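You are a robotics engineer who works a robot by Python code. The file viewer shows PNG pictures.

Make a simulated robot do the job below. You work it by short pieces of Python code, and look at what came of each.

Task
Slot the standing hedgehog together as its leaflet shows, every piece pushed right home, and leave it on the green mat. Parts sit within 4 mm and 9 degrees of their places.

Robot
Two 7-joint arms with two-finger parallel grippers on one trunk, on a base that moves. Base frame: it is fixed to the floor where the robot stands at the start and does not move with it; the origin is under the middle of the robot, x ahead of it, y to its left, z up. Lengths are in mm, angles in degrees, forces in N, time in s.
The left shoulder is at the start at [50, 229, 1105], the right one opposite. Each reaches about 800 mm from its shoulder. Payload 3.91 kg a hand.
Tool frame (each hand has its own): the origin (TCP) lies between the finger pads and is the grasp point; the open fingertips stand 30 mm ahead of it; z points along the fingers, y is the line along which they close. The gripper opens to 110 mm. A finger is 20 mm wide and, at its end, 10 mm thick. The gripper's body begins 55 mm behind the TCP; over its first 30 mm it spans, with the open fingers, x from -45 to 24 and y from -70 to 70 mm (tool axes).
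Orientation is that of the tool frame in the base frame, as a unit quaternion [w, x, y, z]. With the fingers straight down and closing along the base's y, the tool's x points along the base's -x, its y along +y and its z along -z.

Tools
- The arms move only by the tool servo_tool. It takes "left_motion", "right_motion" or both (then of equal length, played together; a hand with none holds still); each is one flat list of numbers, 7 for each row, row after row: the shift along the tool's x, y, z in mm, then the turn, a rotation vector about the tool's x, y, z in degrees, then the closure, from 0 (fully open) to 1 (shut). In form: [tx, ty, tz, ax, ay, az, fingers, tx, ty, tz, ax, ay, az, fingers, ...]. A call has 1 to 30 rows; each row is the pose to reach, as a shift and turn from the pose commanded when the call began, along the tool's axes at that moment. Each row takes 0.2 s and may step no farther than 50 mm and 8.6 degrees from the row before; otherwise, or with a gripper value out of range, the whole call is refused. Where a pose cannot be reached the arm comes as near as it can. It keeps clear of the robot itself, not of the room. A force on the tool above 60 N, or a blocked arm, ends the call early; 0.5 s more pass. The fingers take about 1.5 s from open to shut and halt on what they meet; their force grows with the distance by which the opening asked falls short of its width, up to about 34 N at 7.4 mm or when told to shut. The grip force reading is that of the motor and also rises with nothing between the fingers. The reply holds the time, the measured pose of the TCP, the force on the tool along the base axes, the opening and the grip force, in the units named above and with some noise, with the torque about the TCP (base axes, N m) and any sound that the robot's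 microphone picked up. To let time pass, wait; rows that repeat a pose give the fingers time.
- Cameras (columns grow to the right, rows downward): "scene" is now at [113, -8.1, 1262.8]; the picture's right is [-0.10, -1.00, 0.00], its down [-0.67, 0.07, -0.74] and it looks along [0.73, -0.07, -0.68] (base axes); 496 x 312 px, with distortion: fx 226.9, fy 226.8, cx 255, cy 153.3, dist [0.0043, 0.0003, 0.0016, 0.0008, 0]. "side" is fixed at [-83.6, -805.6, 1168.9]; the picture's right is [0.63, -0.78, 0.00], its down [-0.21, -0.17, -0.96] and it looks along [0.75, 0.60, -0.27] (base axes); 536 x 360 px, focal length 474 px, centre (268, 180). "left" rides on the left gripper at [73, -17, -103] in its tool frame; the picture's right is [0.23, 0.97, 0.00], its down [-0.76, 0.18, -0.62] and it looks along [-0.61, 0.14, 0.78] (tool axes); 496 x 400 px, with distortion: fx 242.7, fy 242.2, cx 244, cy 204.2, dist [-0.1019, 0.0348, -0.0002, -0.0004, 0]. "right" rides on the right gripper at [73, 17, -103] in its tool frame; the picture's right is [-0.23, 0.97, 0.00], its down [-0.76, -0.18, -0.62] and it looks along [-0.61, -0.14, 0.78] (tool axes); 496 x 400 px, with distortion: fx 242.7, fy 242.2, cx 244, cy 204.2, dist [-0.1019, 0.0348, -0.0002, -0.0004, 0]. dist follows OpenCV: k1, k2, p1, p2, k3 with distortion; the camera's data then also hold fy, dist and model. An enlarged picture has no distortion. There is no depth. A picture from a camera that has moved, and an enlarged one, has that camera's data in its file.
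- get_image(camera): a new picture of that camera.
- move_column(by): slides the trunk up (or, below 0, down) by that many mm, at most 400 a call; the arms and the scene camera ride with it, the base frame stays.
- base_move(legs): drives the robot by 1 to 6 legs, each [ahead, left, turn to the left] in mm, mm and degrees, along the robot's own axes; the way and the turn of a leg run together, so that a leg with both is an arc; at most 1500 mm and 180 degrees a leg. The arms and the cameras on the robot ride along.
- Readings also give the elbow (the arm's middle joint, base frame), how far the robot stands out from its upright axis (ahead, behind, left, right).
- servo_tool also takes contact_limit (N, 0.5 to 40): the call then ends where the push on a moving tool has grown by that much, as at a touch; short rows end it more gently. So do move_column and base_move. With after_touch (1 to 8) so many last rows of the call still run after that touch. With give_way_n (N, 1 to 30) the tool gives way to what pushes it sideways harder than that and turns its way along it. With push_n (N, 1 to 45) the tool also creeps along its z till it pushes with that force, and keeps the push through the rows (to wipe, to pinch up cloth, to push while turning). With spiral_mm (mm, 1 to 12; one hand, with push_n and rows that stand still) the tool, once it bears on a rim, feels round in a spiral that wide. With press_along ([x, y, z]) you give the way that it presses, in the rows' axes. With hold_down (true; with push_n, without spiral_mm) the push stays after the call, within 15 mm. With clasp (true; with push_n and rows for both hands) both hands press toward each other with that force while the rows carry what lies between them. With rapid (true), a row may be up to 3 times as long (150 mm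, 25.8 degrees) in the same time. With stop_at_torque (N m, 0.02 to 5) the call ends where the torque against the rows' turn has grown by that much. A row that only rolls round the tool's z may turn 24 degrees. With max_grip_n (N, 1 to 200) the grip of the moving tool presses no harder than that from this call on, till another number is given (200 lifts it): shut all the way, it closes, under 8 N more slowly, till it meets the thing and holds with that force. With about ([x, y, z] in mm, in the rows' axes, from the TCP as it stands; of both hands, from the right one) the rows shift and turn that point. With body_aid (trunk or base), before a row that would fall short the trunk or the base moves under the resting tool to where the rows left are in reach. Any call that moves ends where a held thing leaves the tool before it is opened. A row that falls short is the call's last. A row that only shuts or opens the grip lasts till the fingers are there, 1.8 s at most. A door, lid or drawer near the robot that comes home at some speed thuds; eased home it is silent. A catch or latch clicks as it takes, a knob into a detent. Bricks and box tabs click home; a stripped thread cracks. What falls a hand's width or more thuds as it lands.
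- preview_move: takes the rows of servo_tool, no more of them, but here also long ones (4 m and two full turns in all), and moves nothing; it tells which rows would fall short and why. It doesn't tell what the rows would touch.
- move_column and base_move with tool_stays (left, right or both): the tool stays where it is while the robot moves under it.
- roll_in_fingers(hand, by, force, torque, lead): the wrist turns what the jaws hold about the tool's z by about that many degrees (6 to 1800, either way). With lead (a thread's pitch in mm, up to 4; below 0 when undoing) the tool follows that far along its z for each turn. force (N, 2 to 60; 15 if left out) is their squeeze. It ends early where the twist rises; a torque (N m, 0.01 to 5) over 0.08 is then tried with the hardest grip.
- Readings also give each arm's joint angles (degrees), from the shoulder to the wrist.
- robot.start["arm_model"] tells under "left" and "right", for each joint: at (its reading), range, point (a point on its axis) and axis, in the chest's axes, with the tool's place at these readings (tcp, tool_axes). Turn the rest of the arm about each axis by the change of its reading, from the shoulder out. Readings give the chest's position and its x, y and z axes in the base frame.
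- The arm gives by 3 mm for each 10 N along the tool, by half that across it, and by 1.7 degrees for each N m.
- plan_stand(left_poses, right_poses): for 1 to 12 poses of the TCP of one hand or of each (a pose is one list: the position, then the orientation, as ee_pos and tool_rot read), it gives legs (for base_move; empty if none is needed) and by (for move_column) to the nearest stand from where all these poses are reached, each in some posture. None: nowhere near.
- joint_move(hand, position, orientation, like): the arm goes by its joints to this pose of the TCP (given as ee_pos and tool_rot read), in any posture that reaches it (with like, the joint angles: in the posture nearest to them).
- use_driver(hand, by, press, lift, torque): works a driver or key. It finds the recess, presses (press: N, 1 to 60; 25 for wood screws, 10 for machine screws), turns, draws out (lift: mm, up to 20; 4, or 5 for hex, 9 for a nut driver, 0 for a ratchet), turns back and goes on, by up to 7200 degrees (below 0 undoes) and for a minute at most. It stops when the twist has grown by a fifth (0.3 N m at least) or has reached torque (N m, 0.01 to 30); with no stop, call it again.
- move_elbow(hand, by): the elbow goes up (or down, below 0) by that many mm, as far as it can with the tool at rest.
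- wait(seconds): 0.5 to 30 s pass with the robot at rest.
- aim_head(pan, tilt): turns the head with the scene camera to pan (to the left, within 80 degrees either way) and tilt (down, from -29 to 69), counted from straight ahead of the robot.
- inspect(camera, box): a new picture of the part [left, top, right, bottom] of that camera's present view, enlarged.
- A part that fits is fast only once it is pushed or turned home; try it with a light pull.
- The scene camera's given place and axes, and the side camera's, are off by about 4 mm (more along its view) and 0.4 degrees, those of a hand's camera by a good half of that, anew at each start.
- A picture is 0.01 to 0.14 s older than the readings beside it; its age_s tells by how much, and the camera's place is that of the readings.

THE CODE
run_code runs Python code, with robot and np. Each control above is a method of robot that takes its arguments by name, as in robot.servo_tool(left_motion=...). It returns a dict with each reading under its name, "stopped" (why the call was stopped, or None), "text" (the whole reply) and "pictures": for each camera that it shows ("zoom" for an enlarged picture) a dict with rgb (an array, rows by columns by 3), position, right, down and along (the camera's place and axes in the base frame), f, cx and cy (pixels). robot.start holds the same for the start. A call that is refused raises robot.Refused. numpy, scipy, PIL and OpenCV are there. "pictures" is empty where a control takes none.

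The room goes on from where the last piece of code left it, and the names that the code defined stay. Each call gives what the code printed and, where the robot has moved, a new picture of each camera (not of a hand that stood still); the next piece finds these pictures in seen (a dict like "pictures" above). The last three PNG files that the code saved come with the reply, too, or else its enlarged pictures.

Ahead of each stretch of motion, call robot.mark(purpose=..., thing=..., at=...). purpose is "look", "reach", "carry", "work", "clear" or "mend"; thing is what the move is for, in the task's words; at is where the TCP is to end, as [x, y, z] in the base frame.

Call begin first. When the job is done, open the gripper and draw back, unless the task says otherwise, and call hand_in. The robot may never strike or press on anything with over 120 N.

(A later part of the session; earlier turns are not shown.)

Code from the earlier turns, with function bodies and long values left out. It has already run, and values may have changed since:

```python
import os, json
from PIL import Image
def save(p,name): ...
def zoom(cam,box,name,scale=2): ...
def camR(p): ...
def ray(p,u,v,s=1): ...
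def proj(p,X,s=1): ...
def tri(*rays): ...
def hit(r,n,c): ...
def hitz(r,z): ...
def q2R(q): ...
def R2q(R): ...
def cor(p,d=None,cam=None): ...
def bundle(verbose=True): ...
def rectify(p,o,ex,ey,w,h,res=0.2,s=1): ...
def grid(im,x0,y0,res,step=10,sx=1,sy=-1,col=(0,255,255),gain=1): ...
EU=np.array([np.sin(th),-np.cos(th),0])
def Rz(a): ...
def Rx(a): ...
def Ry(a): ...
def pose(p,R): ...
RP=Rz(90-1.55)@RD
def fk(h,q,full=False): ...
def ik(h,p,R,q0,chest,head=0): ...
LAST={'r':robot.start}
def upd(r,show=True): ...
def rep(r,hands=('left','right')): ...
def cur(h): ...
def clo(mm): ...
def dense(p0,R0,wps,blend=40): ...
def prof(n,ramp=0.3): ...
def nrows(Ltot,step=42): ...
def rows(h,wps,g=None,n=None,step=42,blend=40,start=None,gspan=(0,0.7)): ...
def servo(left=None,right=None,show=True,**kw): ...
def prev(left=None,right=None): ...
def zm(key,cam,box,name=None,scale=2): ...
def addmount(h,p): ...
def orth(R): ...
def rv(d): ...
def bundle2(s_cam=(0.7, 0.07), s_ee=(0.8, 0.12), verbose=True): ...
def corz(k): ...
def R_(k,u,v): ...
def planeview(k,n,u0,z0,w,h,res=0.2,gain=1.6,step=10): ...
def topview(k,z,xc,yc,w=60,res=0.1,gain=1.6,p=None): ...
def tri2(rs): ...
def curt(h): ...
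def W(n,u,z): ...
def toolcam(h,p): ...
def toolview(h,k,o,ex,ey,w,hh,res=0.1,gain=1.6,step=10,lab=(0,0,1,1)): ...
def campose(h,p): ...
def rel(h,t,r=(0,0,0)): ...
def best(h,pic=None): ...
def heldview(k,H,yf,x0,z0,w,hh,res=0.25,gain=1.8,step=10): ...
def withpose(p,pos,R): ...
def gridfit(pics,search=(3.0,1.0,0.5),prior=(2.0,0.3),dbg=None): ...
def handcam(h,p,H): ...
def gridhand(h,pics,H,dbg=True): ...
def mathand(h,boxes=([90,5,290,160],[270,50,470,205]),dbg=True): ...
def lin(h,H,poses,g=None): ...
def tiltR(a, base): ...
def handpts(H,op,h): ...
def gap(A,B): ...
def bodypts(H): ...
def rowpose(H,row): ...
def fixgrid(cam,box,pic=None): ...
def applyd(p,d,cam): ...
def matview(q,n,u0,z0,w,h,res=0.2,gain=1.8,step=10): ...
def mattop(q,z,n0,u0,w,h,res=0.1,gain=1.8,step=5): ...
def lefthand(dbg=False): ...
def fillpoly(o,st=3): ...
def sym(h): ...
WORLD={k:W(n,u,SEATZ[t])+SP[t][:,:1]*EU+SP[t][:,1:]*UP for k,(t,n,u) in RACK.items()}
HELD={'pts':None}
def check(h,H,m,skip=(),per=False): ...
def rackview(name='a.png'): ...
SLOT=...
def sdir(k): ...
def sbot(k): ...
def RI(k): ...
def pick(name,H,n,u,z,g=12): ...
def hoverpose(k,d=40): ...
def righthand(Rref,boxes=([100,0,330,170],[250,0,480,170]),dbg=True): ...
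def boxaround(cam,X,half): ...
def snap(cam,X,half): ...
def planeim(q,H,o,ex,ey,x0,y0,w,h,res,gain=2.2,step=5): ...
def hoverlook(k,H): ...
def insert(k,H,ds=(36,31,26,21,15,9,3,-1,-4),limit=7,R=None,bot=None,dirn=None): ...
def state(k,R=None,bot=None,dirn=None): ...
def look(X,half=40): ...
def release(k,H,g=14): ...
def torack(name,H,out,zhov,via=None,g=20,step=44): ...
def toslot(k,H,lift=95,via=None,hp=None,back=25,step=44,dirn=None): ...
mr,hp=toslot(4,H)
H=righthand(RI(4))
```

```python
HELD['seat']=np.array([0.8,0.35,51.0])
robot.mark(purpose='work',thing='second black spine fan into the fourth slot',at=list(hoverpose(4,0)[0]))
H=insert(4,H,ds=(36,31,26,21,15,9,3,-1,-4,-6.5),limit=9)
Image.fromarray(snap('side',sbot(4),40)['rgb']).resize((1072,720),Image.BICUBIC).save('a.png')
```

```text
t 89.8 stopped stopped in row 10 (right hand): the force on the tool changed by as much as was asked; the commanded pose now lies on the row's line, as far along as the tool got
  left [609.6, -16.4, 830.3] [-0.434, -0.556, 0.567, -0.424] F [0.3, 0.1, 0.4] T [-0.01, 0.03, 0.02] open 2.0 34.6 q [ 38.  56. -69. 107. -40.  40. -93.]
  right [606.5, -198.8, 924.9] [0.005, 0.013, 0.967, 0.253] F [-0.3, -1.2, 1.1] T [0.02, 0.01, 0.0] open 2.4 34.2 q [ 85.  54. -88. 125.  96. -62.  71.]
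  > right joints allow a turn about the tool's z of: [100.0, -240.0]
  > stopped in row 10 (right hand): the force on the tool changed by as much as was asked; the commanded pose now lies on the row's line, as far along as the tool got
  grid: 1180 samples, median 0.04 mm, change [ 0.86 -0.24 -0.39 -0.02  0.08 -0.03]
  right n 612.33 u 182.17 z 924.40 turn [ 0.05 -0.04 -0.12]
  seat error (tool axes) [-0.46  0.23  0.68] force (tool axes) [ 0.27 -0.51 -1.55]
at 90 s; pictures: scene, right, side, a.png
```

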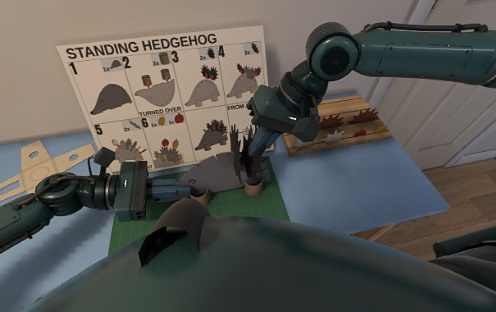

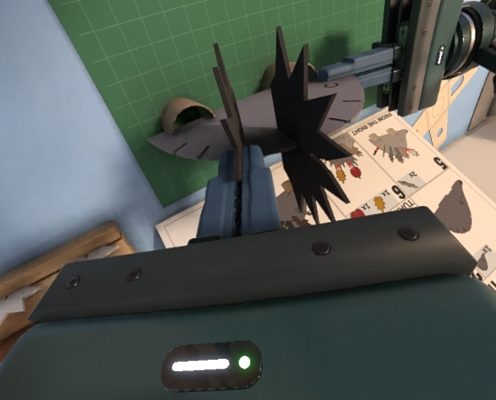

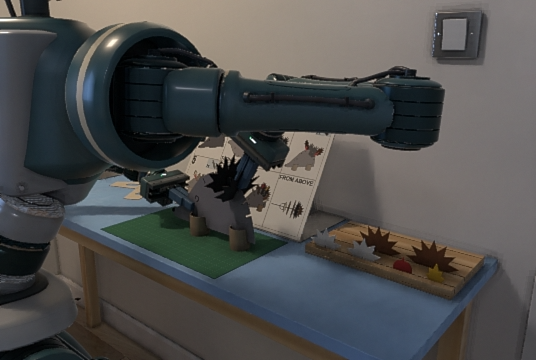

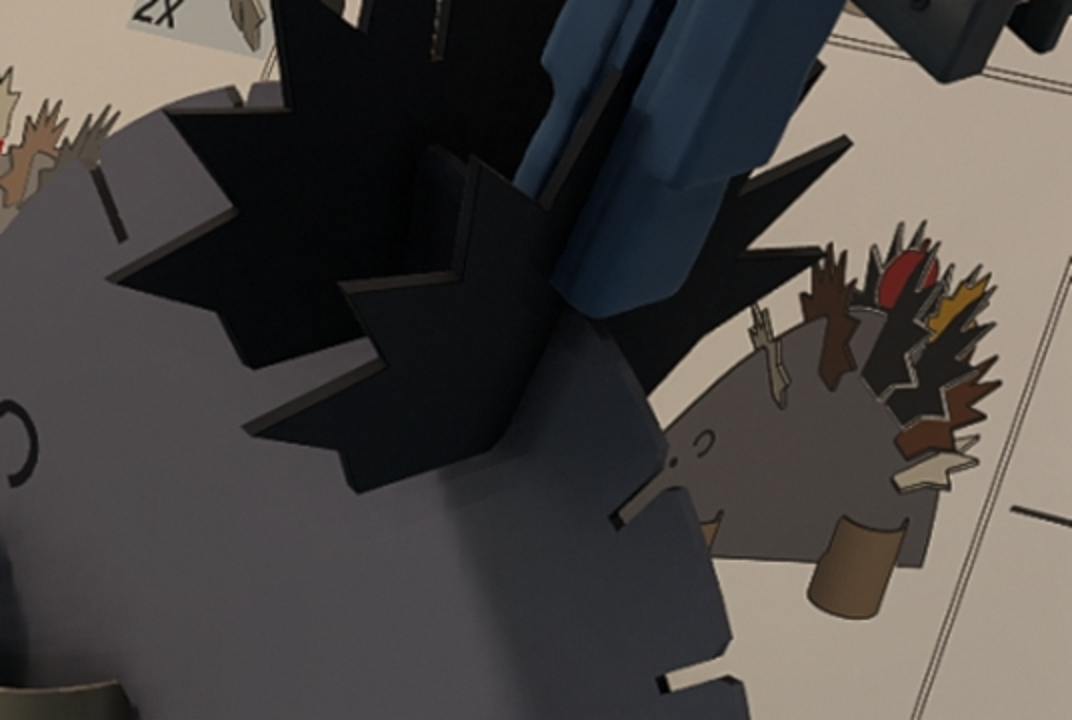

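```python
NB=611.5
robot.mark(purpose='clear',thing='second black spine fan',at=list(H[0]-70*H[1][:,2]))
release(4,H)
mr=torack('brL',H,70,872)
robot.mark(purpose='reach',thing='first brown spine fan',at=list(W(747.8,412.5,833)))
r=servo(right=mr); H=rackview()
```

```text
rows 21 gaps {'brL': (14.6, 21), 'whR': (36.6, 21), 'body': (5.9, 1), 'in_bkL': (20.4, 1), 'in_bkR': (7.0, 2), 'wall': 104.2, 'table': 80.4}
every row is in reach
t 95.1 stopped None
  left [609.7, -16.5, 830.3] [-0.435, -0.556, 0.568, -0.424] F [0.2, 0.2, 0.0] T [-0.05, -0.02, -0.01] open 2.0 34.0 q [ 38.  56. -69. 107. -40.  40. -94.]
  right [736.2, -430.6, 871.1] [-0.003, -0.7, 0.714, 0.001] F [0.0, 0.0, 0.2] T [0.0, -0.02, 0.01] open 19.9 0.1 q [ 83.  57. -88.  90.  86. -86. -56.]
  > right joints allow a turn about the tool's z of: [220.0, -110.0]
  hand n 748.30 u 412.09 z 871.53 [-0.11  0.26  0.35]
at 95 s; pictures: scene, right, side, a.png
```

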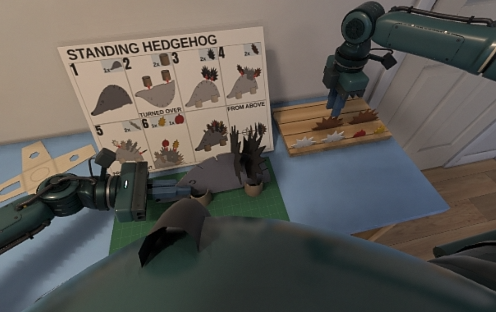

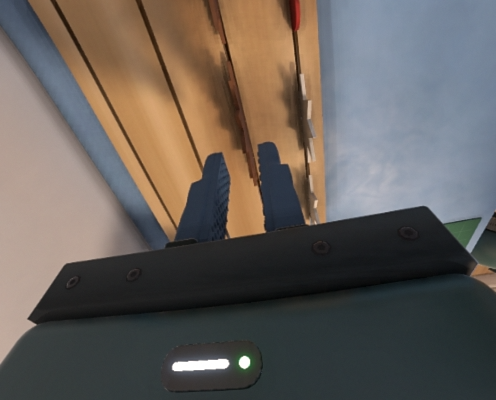

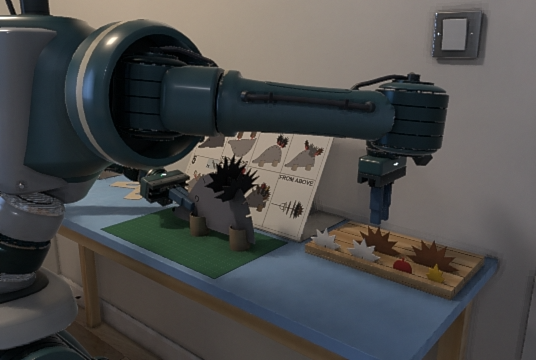

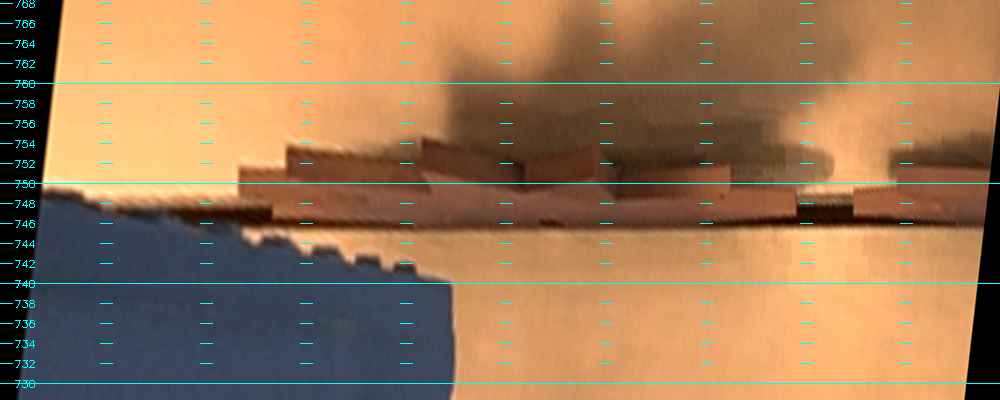

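```python
H=pick('brL',H,747.4,412.2,833)
hp=hoverpose(2)
mr,hp=toslot(2,H,lift=90,via=[(W(640,205,1050),Rz(-55)@RP)],back=65)
```

```text
rows 4 gaps {'brR': (53.6, 4), 'whL': (55.7, 4), 'whR': (27.4, 4), 'rack': (25.7, 4), 'wall': 103.2, 'table': 41.4}
t 96.9 stopped None
  right [734.1, -431.8, 832.2] [-0.001, -0.697, 0.718, 0.0] F [0.3, 0.4, 0.3] T [0.03, 0.04, -0.02] open 2.4 33.9 q [ 78.  56. -89.  89.  84. -82. -55.]
  > left_mean force: [-0.27, 0.1, -0.29]
  > right_mean force: [0.46, 0.2, 0.13]
  > right joints allow a turn about the tool's z of: [220.0, -110.0]
  gripped at n 747.53 u 411.65 z 832.21
  rows 22 gaps {'brR': (12.0, 1), 'whL': (48.3, 1), 'whR': (32.4, 1), 'apple': (48.9, 1), 'rack': (1.1, 1), 'body': (9.5, 22), 'in_bkL': (25.5, 15), 'in_bkR': (47.0, 14), 'wall': 104.3, 'table': 4.7}
every row is in reach
at 97 s; pictures: scene, right, side
```

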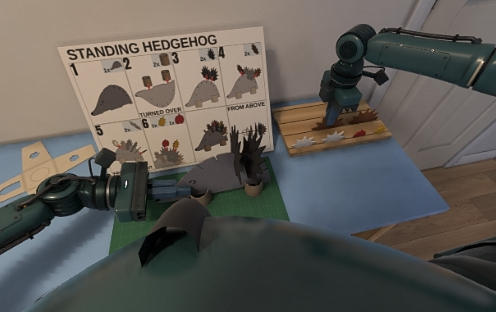

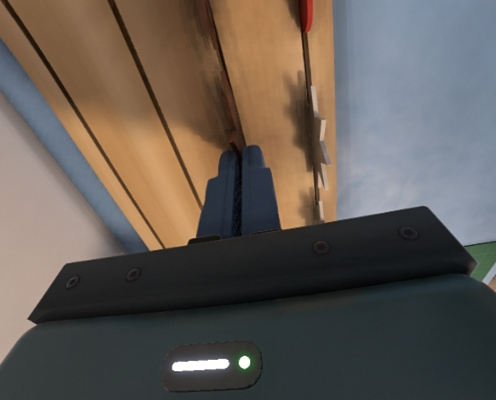

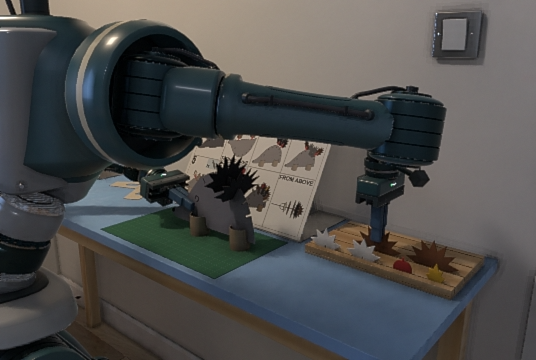

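```python
robot.mark(purpose='carry',thing='first brown spine fan',at=list(hp[0]))
r=servo(right=mr); H=righthand(RI(2)); HL=lefthand(); hoverlook(2,H); os.remove('b.png')
```

```text
t 101.8 stopped None
  left [609.7, -16.4, 830.4] [-0.435, -0.556, 0.568, -0.424] F [0.9, 0.6, 0.2] T [0.01, -0.02, -0.01] open 2.0 34.4 q [ 38.  56. -69. 107. -40.  40. -93.]
  right [609.2, -98.2, 990.7] [-0.001, 0.012, 0.996, -0.084] F [-0.8, -0.1, 0.8] T [-0.02, 0.02, 0.01] open 2.4 33.6 q [108.  10. -96. 101. 107. -94.  90.]
  > right joints allow a turn about the tool's z of: [110.0, -260.0]
  grid: 1234 samples, median 0.03 mm, change [ 0.69  0.26 -0.37 -0.07  0.01 -0.14]
  right n 611.31 u 81.78 z 989.72 turn [ 0.13 -0.   -0.09]
  left n 610.96 u 0.29 z 830.52 turn from RL [0.2  0.09 0.  ]
  expected in tool axes: slot bottom [-0.21  0.65 92.62] mouth [-0.21  0.68 76.62] fan seat [ 0.3  0.  51.5]
at 102 s; pictures: scene, right, side, a.png, c.png
```

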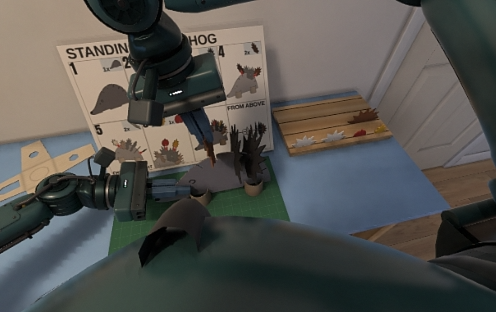

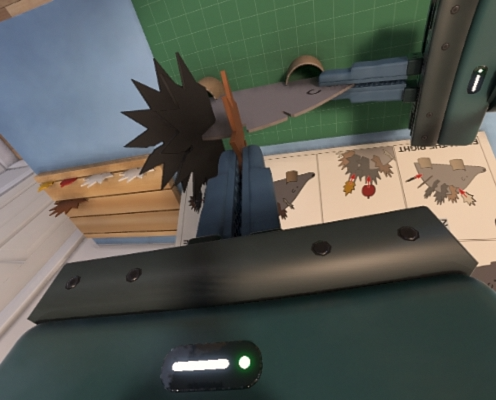

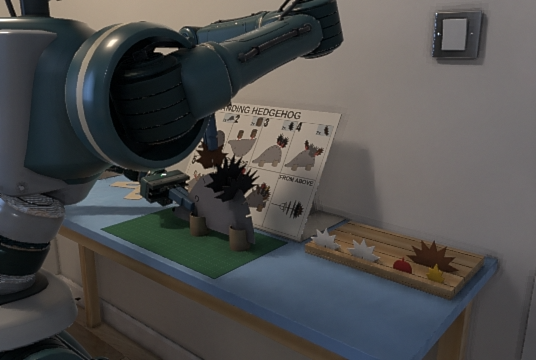

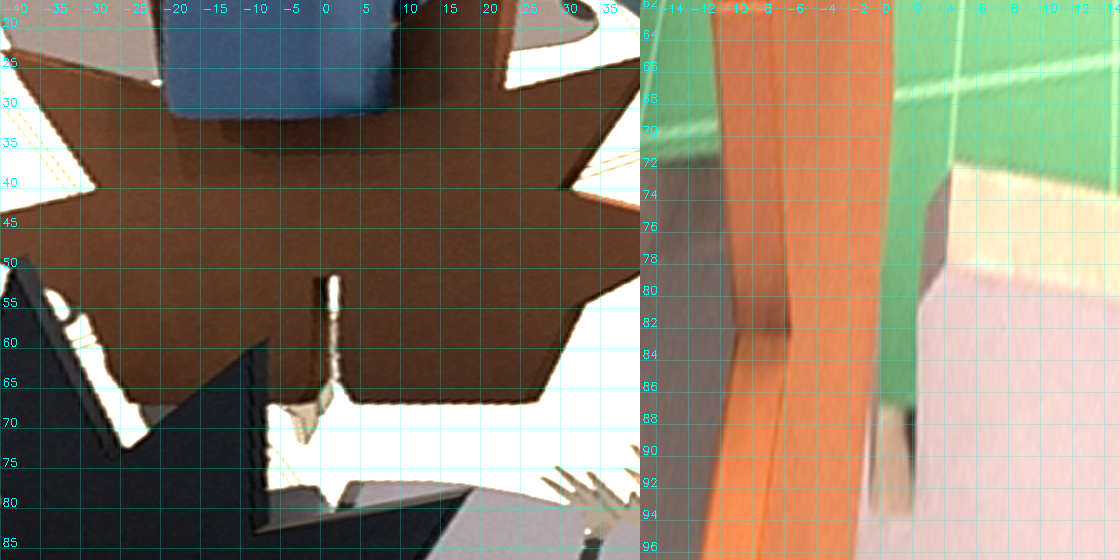

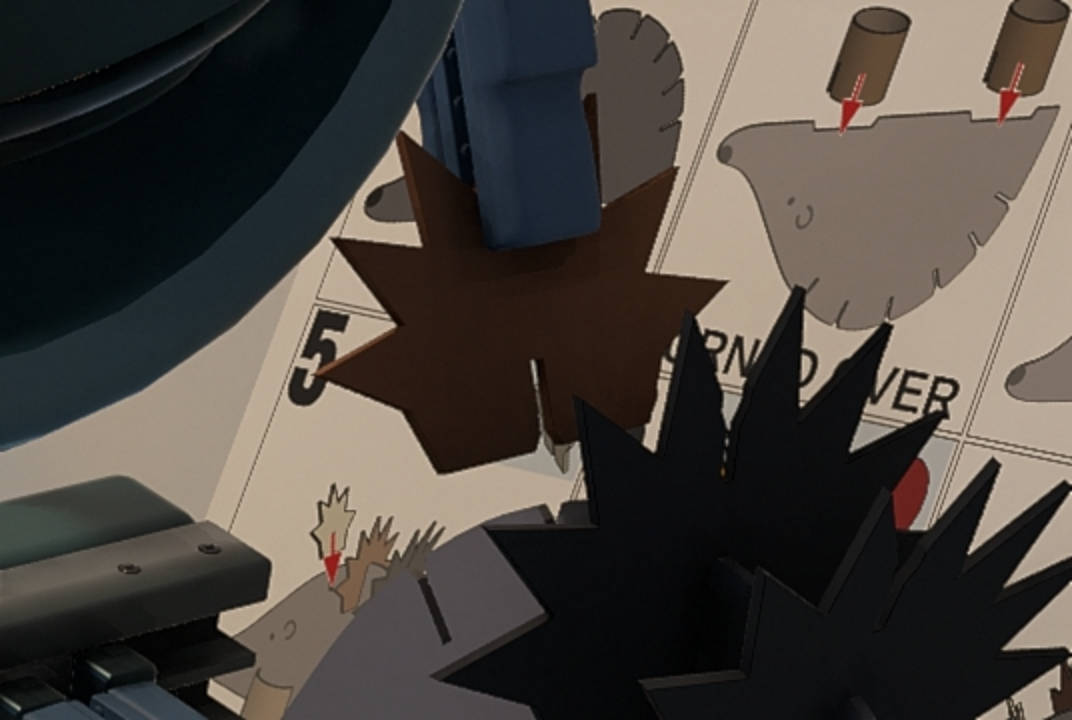

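```python
NB=611.35; HELD['seat']=np.array([0.8,-0.1,51.1])
robot.mark(purpose='work',thing='first brown spine fan into the second slot',at=list(hoverpose(2,0)[0]))
DS=(36,31,26,21,15,9,3,-1,-4,-6.5)
H=insert(2,H,ds=DS,limit=9)
Image.fromarray(snap('side',sbot(2),40)['rgb']).resize((1072,720),Image.BICUBIC).save('a.png')
```

```text
t 104.6 stopped stopped in row 10 (right hand): the force on the tool changed by as much as was asked; the commanded pose now lies on the row's line, as far along as the tool got
  left [609.6, -16.6, 830.3] [-0.434, -0.556, 0.568, -0.424] F [-0.9, -0.9, 0.5] T [-0.02, 0.03, 0.01] open 2.0 34.1 q [ 38.  56. -69. 107. -40.  40. -93.]
  right [609.4, -103.4, 948.1] [-0.001, 0.012, 0.996, -0.084] F [0.6, 0.9, 0.3] T [0.01, 0.03, 0.05] open 2.4 34.5 q [ 105.   11. -100.  103.  103.  -90.   91.]
  > right joints allow a turn about the tool's z of: [110.0, -260.0]
  > stopped in row 10 (right hand): the force on the tool changed by as much as was asked; the commanded pose now lies on the row's line, as far along as the tool got
  grid: 1074 samples, median 0.03 mm, change [ 1.44 -0.02 -0.32 -0.07  0.   -0.21]
  right n 612.16 u 87.97 z 948.38 turn [ 0.12 -0.03 -0.07]
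  seat error (tool axes) [-0.03  0.09  0.27] force (tool axes) [-0.58  0.85 -0.45]
at 105 s; pictures: scene, right, side, a.png
```

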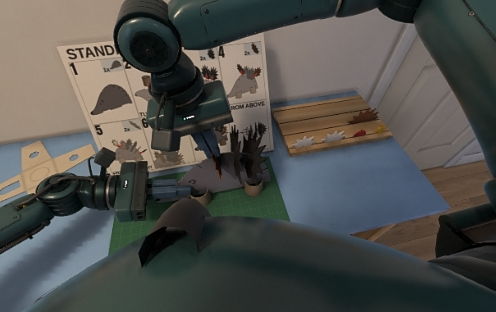

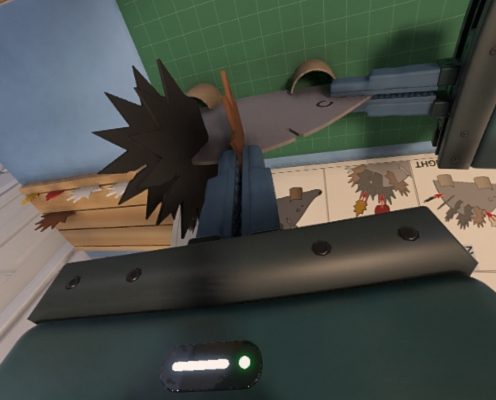

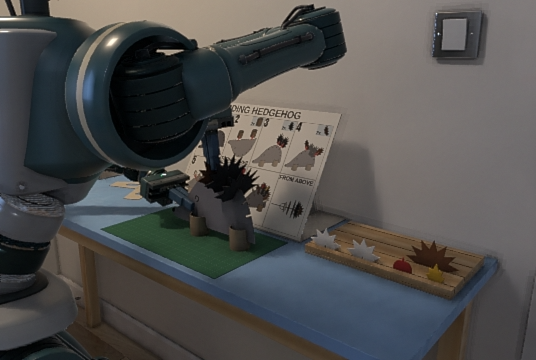

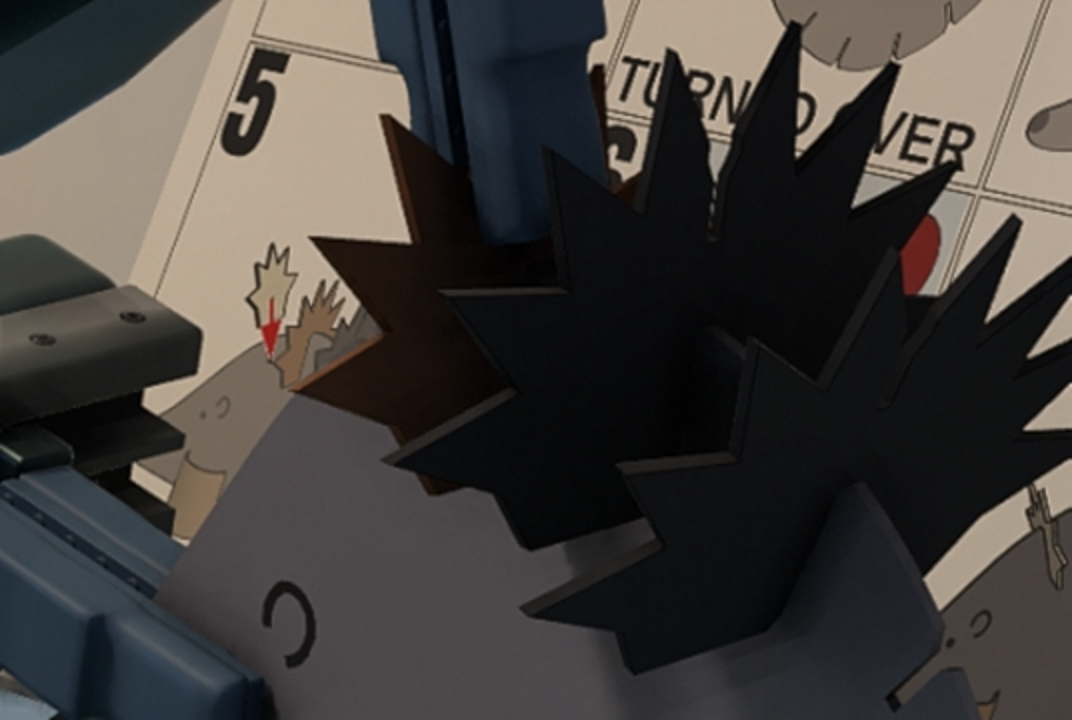

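```python
robot.mark(purpose='clear',thing='first brown spine fan',at=list(H[0]-75*H[1][:,2]))
release(2,H)
mr=torack('brR',H,78,872,via=[(W(650,215,1020),Rz(-60)@RP)])
```

```text
rows 20 gaps {'brR': (14.6, 20), 'apple': (52.4, 20), 'leaf': (44.9, 20), 'body': (7.6, 1), 'in_bkL': (25.6, 1), 'in_bkR': (53.5, 9), 'in_brL': (7.0, 1), 'wall': 104.2, 'table': 80.4}
every row is in reach
at 105 s; pictures: scene, right, side
```

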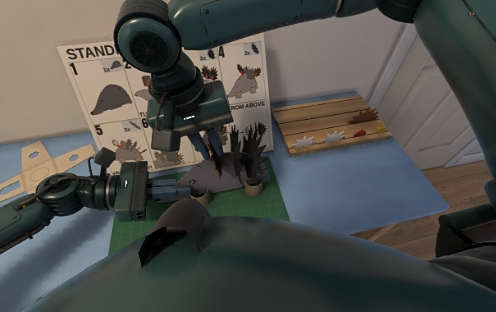

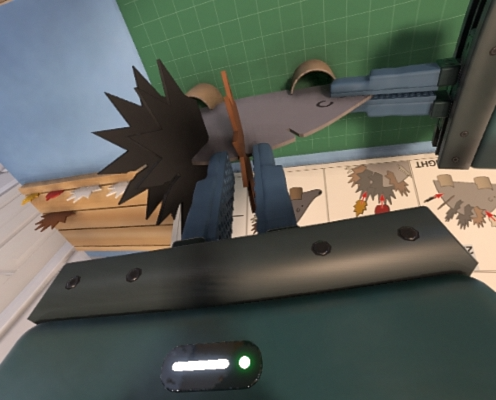

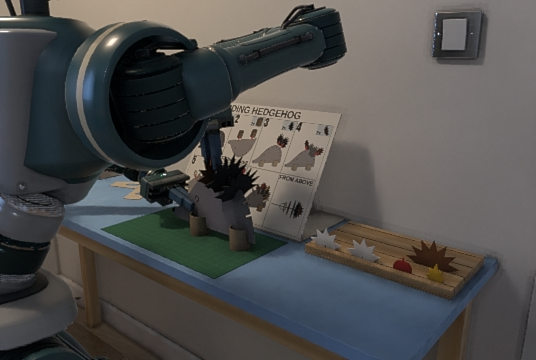

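```python
robot.mark(purpose='reach',thing='second brown spine fan',at=list(W(747.8,522.6,833)))
r=servo(right=mr); H=rackview()
```

```text
Traceback (most recent call last):
  File "code75", line 2, in <module>
    r=servo(right=mr); H=rackview()
  File "code18", line 55, in servo
    r=robot.servo_tool(**a,**kw)
Refused: row 10 steps farther than a row can; nothing moved
at 105 s; pictures: scene, side
```

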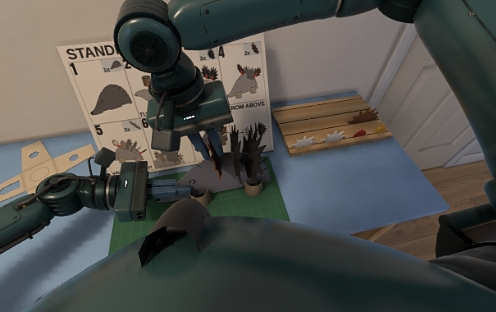

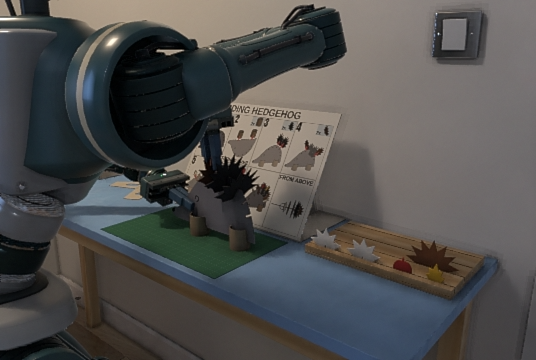

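```python
_rows=rows
def rows(h,wps,**kw):
    m=_rows(h,wps,**kw)
    while True:
        a=np.vstack([np.zeros(7),m]); d=np.diff(a,axis=0)
        if np.linalg.norm(d[:,:3],axis=1).max()<49 and np.linalg.norm(d[:,3:6],axis=1).max()<8.4: return m
        kw['n']=len(m)+1; m=_rows(h,wps,**kw)
mr=torack('brR',H,78,872,via=[(W(650,215,1020),Rz(-62)@RP)])
robot.mark(purpose='reach',thing='second brown spine fan',at=list(W(747.8,522.6,833)))
r=servo(right=mr); H=rackview()
```

```text
rows 22 gaps {'brR': (14.6, 22), 'apple': (52.4, 22), 'leaf': (44.9, 22), 'body': (7.4, 1), 'in_bkL': (25.5, 1), 'in_bkR': (53.9, 9), 'in_brL': (7.0, 1), 'wall': 104.2, 'table': 80.4}
every row is in reach
t 110.0 stopped None
  left [609.7, -16.4, 830.3] [-0.435, -0.555, 0.568, -0.423] F [0.2, 0.1, 0.4] T [-0.03, 0.0, -0.02] open 2.0 34.0 q [ 38.  56. -69. 107. -40.  40. -94.]
  right [734.2, -541.6, 872.4] [0.0, -0.699, 0.715, 0.0] F [0.4, -0.7, 0.7] T [0.01, 0.0, -0.03] open 19.9 0.1 q [ 87.  64. -94.  80.  90. -83. -73.]
  > right joints allow a turn about the tool's z of: [240.0, -90.0]
  hand n 749.57 u 521.94 z 872.60 [-0.08  0.01  0.32]
at 110 s; pictures: scene, right, side, a.png
```

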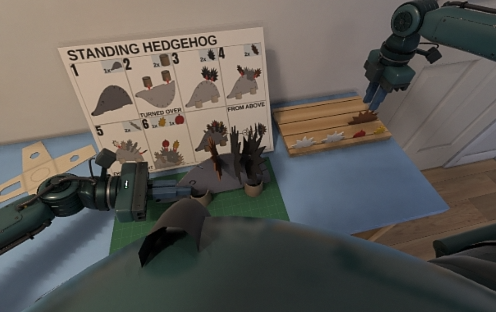

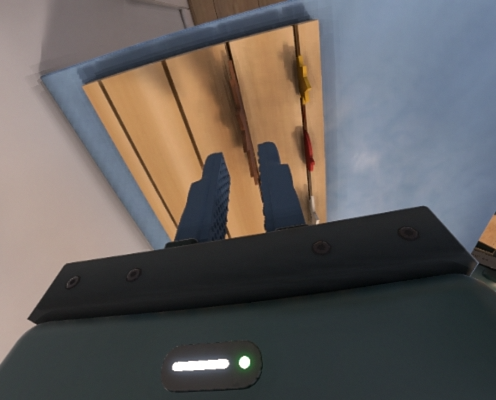

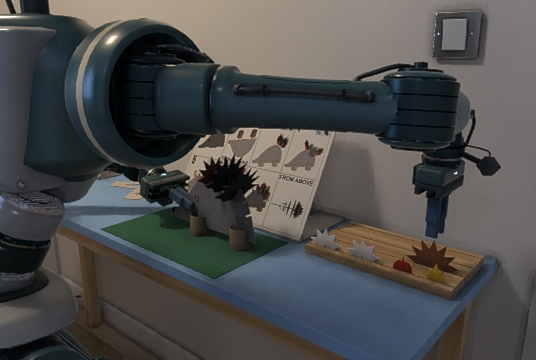

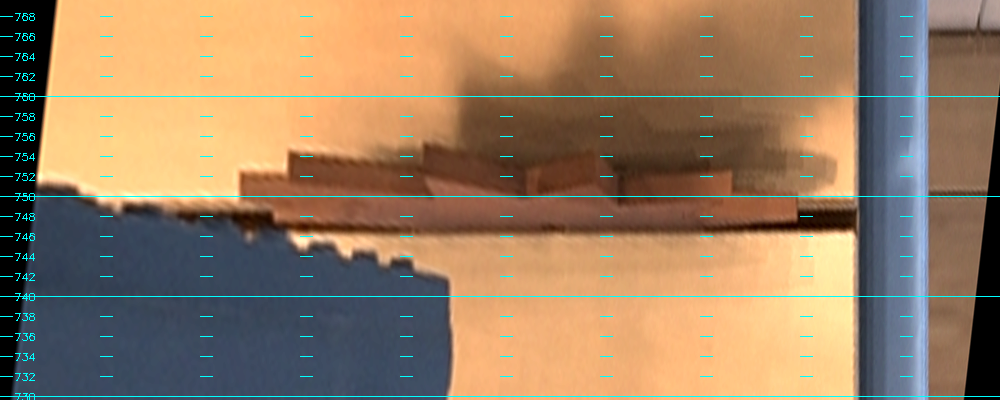

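```python
H=pick('brR',H,748.1,522.5,833)
mr,hp=toslot(5,H,lift=85)
```

```text
rows 4 gaps {'apple': (35.6, 4), 'leaf': (32.7, 4), 'rack': (25.7, 4), 'wall': 102.4, 'table': 41.4}
t 111.8 stopped None
  right [733.8, -542.1, 831.9] [-0.002, -0.697, 0.717, 0.0] F [0.3, 0.7, 0.5] T [0.0, 0.01, 0.03] open 2.4 34.1 q [ 82.  64. -95.  78.  89. -78. -73.]
  > left_mean force: [-0.09, 0.07, -0.05]
  > right_mean force: [-0.08, -0.11, 0.14]
  > right joints allow a turn about the tool's z of: [240.0, -90.0]
  gripped at n 748.44 u 523.16 z 833.61
  rows 22 gaps {'whR': (43.5, 10), 'apple': (41.1, 1), 'leaf': (38.1, 1), 'rack': (0.4, 1), 'body': (7.3, 22), 'in_bkR': (32.6, 22), 'wall': 103.3, 'table': 6.1}
every row is in reach
at 112 s; pictures: scene, right, side
```

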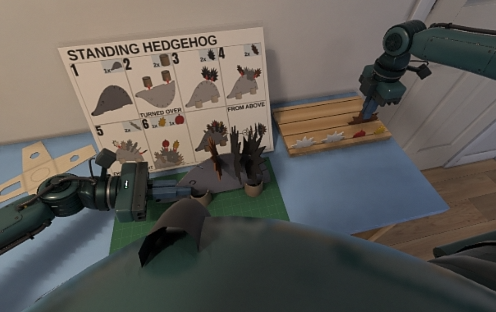

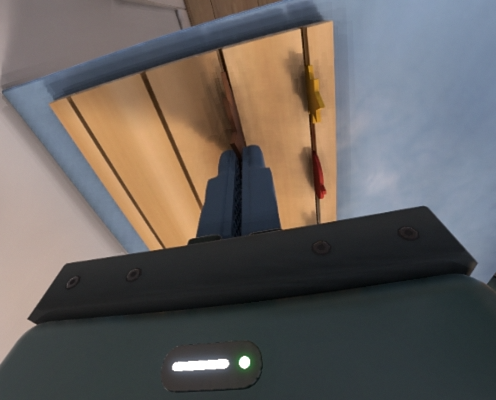

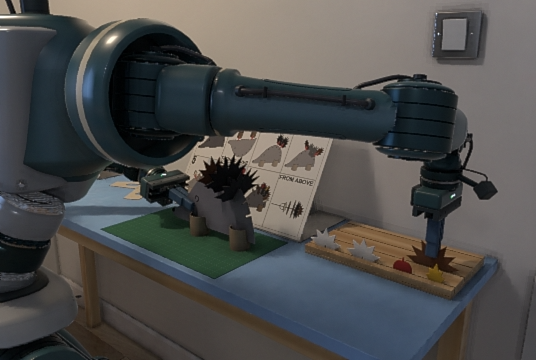

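```python
robot.mark(purpose='carry',thing='second brown spine fan',at=list(hp[0]))
r=servo(right=mr); H=righthand(RI(5)); HL=lefthand(); hoverlook(5,H); os.remove('b.png'); print(r['right_elbow'])
```

```text
t 116.6 stopped None
  left [609.7, -16.4, 830.3] [-0.435, -0.555, 0.568, -0.423] F [0.1, 0.1, -0.3] T [0.01, 0.02, -0.04] open 2.0 34.2 q [ 38.  56. -69. 107. -40.  40. -93.]
  right [603.2, -256.7, 919.9] [0.007, 0.011, 0.918, 0.395] F [-0.1, -0.2, 0.9] T [0.01, 0.02, 0.0] open 2.4 34.3 q [ 86.  72. -96. 124. 118. -47.  38.]
  > right joints allow a turn about the tool's z of: [140.0, -210.0]
  grid: 1229 samples, median 0.04 mm, change [ 1.34 -0.79 -0.11 -0.01  0.1  -0.04]
  right n 610.72 u 240.77 z 920.45 turn [ 0.04 -0.12  0.01]
  left n 610.94 u 0.30 z 830.51 turn from RL [0.2  0.1  0.01]
  expected in tool axes: slot bottom [-0.51  0.76 90.58] mouth [-0.53  0.77 74.58] fan seat [ 0.1  0.  51.5]
[404.1, -618.9, 1093.0]
at 117 s; pictures: scene, right, side, a.png, c.png
```

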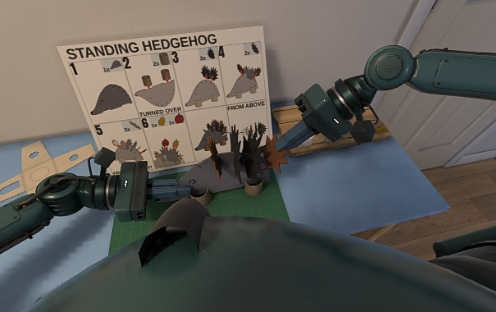

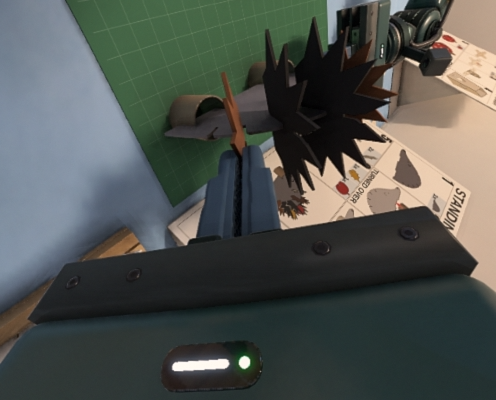

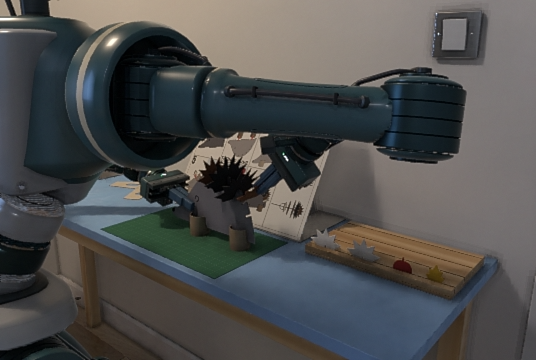

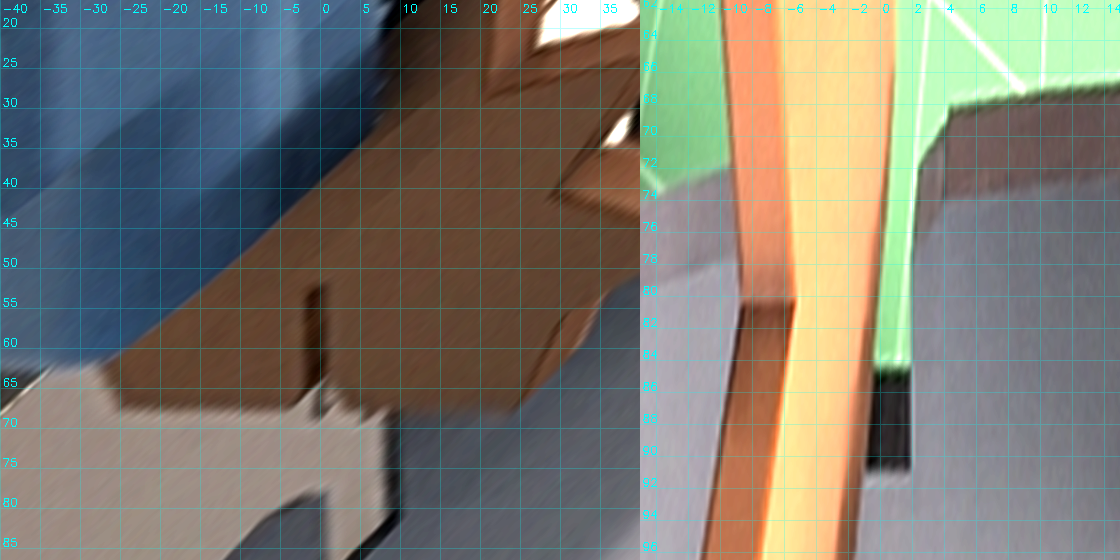

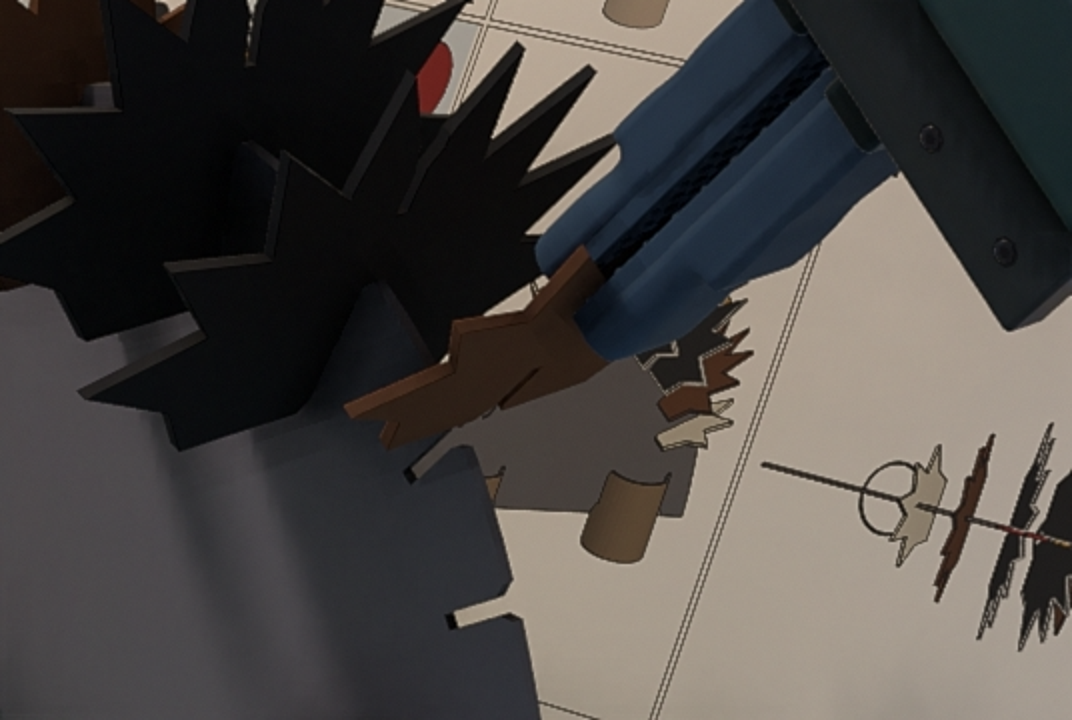

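```python
def scenefix():
    ps=[robot.inspect(camera='scene',box=b)['pictures']['zoom'] for b in ([110,175,200,235],[205,160,295,222])]
    return gridfit([cor(p,cam='scene') for p in ps],dbg=True,prior=(1.0,0.1))
def scenelook(H,name='b.png',face=1.2):
    d=scenefix(); X=H[0]+H[1]@HELD['seat']; q=applyd(snap('scene',X,42),d,'scene')
    Image.fromarray(planeim(q,H,[0,face,0],[1,0,0],[0,0,1],-40,HELD['seat'][2]-35,80,70,0.1)).save(name)
scenelook(H)
```

```text
grid: 503 samples, median 0.03 mm, change [ 1.3   0.18  0.01  0.04  0.03 -0.17]
at 117 s; pictures: b.png
```

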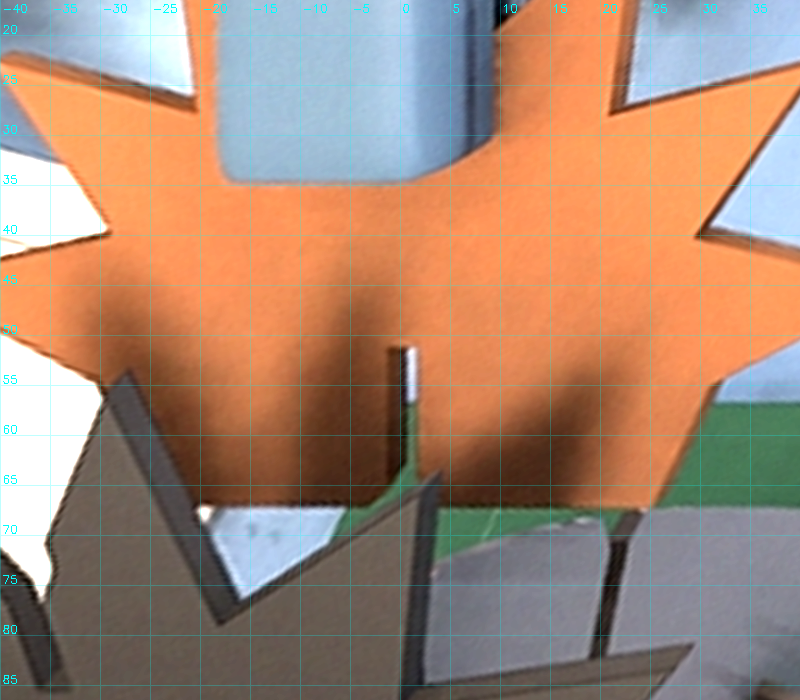

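```python
HELD['seat']=np.array([0.1,0.3,51.4])
robot.mark(purpose='work',thing='second brown spine fan into the fifth slot',at=list(hoverpose(5,0)[0]))
H=insert(5,H,ds=DS,limit=8); HL=lefthand()
Image.fromarray(snap('side',sbot(5),45)['rgb']).resize((1072,720),Image.BICUBIC).save('a.png')
```

```text
t 119.3 stopped stopped in row 10 (right hand): the force on the tool changed by as much as was asked; the commanded pose now lies on the row's line, as far along as the tool got
  left [609.7, -15.9, 831.3] [-0.434, -0.556, 0.568, -0.424] F [-0.1, 0.2, -0.2] T [-0.01, -0.03, 0.06] open 2.0 33.9 q [ 38.  56. -69. 107. -40.  40. -93.]
  right [605.4, -226.9, 894.2] [0.007, 0.011, 0.918, 0.396] F [-1.0, 0.3, 0.2] T [-0.02, 0.0, 0.0] open 2.4 33.9 q [ 82.  66. -98. 124. 112. -42.  42.]
  > right joints allow a turn about the tool's z of: [160.0, -220.0]
  > stopped in row 10 (right hand): the force on the tool changed by as much as was asked; the commanded pose now lies on the row's line, as far along as the tool got
  grid: 1094 samples, median 0.04 mm, change [ 1.   -0.71 -0.16 -0.06  0.03 -0.09]
  right n 611.59 u 210.96 z 893.30 turn [ 0.06 -0.21  0.05]
  seat error (tool axes) [-0.23  0.36  1.14] force (tool axes) [1.01 0.33 0.06]
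  left n 611.00 u -0.37 z 830.53 turn from RL [0.22 0.07 0.04]
at 119 s; pictures: scene, right, side, a.png
```

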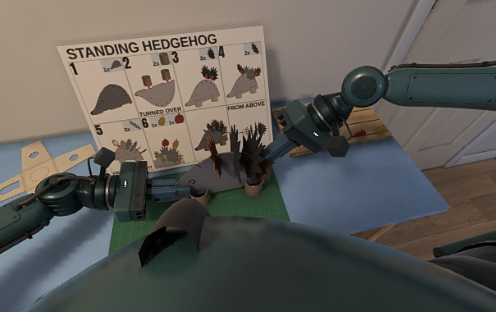

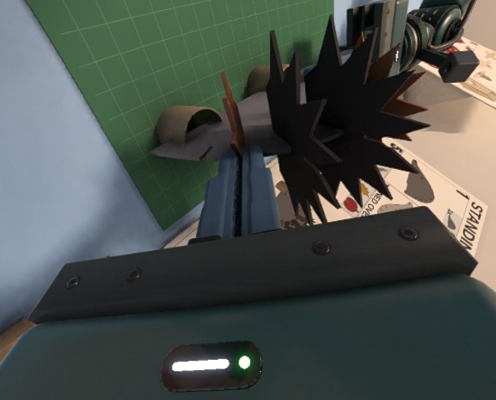

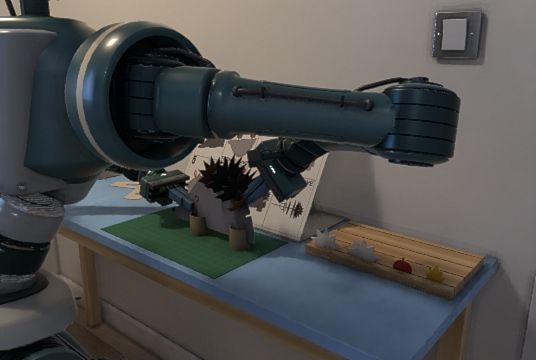

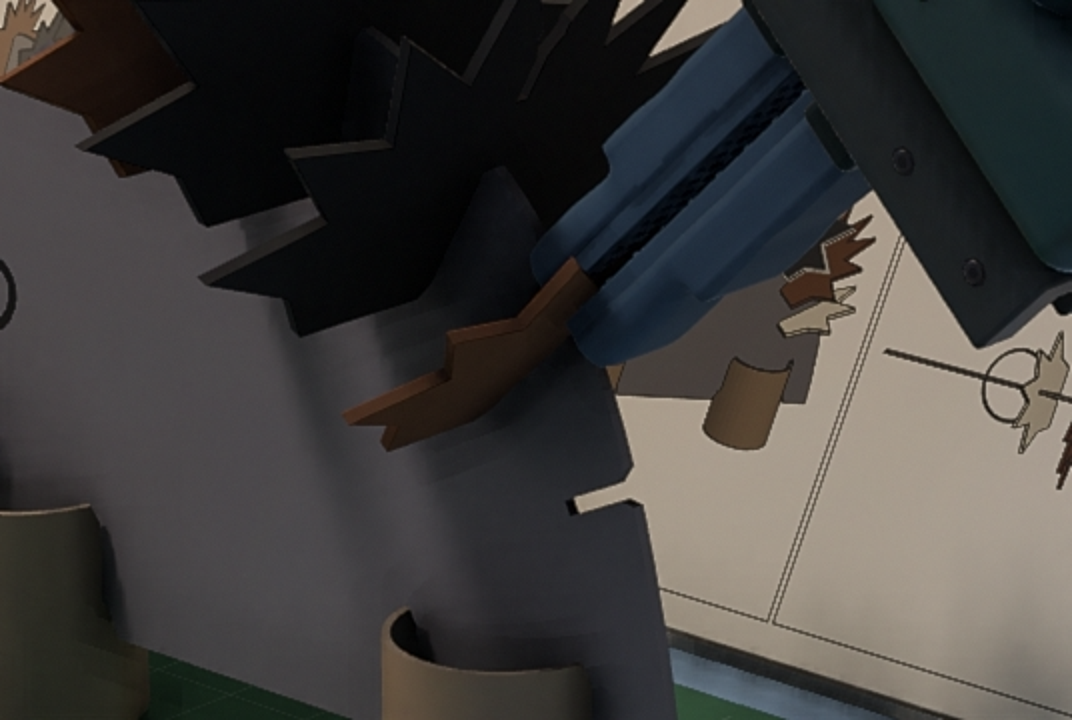

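```python
SLOT0=dict(SLOT)
def follow():
    global HL
    HL=lefthand(); du=HL[0]@EU-0.65
    for k in SLOT: SLOT[k]=(SLOT0[k][0]+du,SLOT0[k][1],SLOT0[k][2])
    WORLD['lefthand']=handpts(HL,2.4,'left')
robot.mark(purpose='clear',thing='second brown spine fan',at=list(H[0]-60*H[1][:,2]))
release(5,H,13)
mr=torack('whL',H,58,860)
robot.mark(purpose='reach',thing='first white spine fan',at=list(W(699.6,322.5,831.3)))
r=servo(right=mr); H=rackview(); follow()
Image.fromarray(snap('side',sbot(4),55)['rgb']).resize((1072,720),Image.BICUBIC).save('b.png')
```

```text
rows 21 gaps {'whL': (15.2, 21), 'whR': (56.2, 21), 'rack': (52.7, 21), 'body': (4.8, 1), 'in_bkL': (49.5, 1), 'in_bkR': (16.2, 1), 'in_brR': (6.5, 2), 'wall': 149.8, 'table': 68.4}
every row is in reach
t 124.7 stopped None
  left [609.8, -16.0, 831.2] [-0.435, -0.556, 0.568, -0.423] F [-0.2, -0.5, 1.4] T [0.01, 0.02, 0.0] open 2.0 34.2 q [ 38.  56. -69. 107. -40.  41. -94.]
  right [689.9, -342.6, 859.7] [-0.001, -0.697, 0.717, 0.001] F [-0.4, -0.5, -0.1] T [0.0, 0.0, 0.04] open 19.7 0.1 q [ 88.  52. -98. 105.  86. -81. -36.]
  > right joints allow a turn about the tool's z of: [200.0, -130.0]
  hand n 699.58 u 323.39 z 859.74 [-0.08  0.15 -0.04]
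  left n 611.05 u -0.25 z 830.53 turn from RL [0.22 0.08 0.02]
at 125 s; pictures: scene, right, side, a.png, b.png
```

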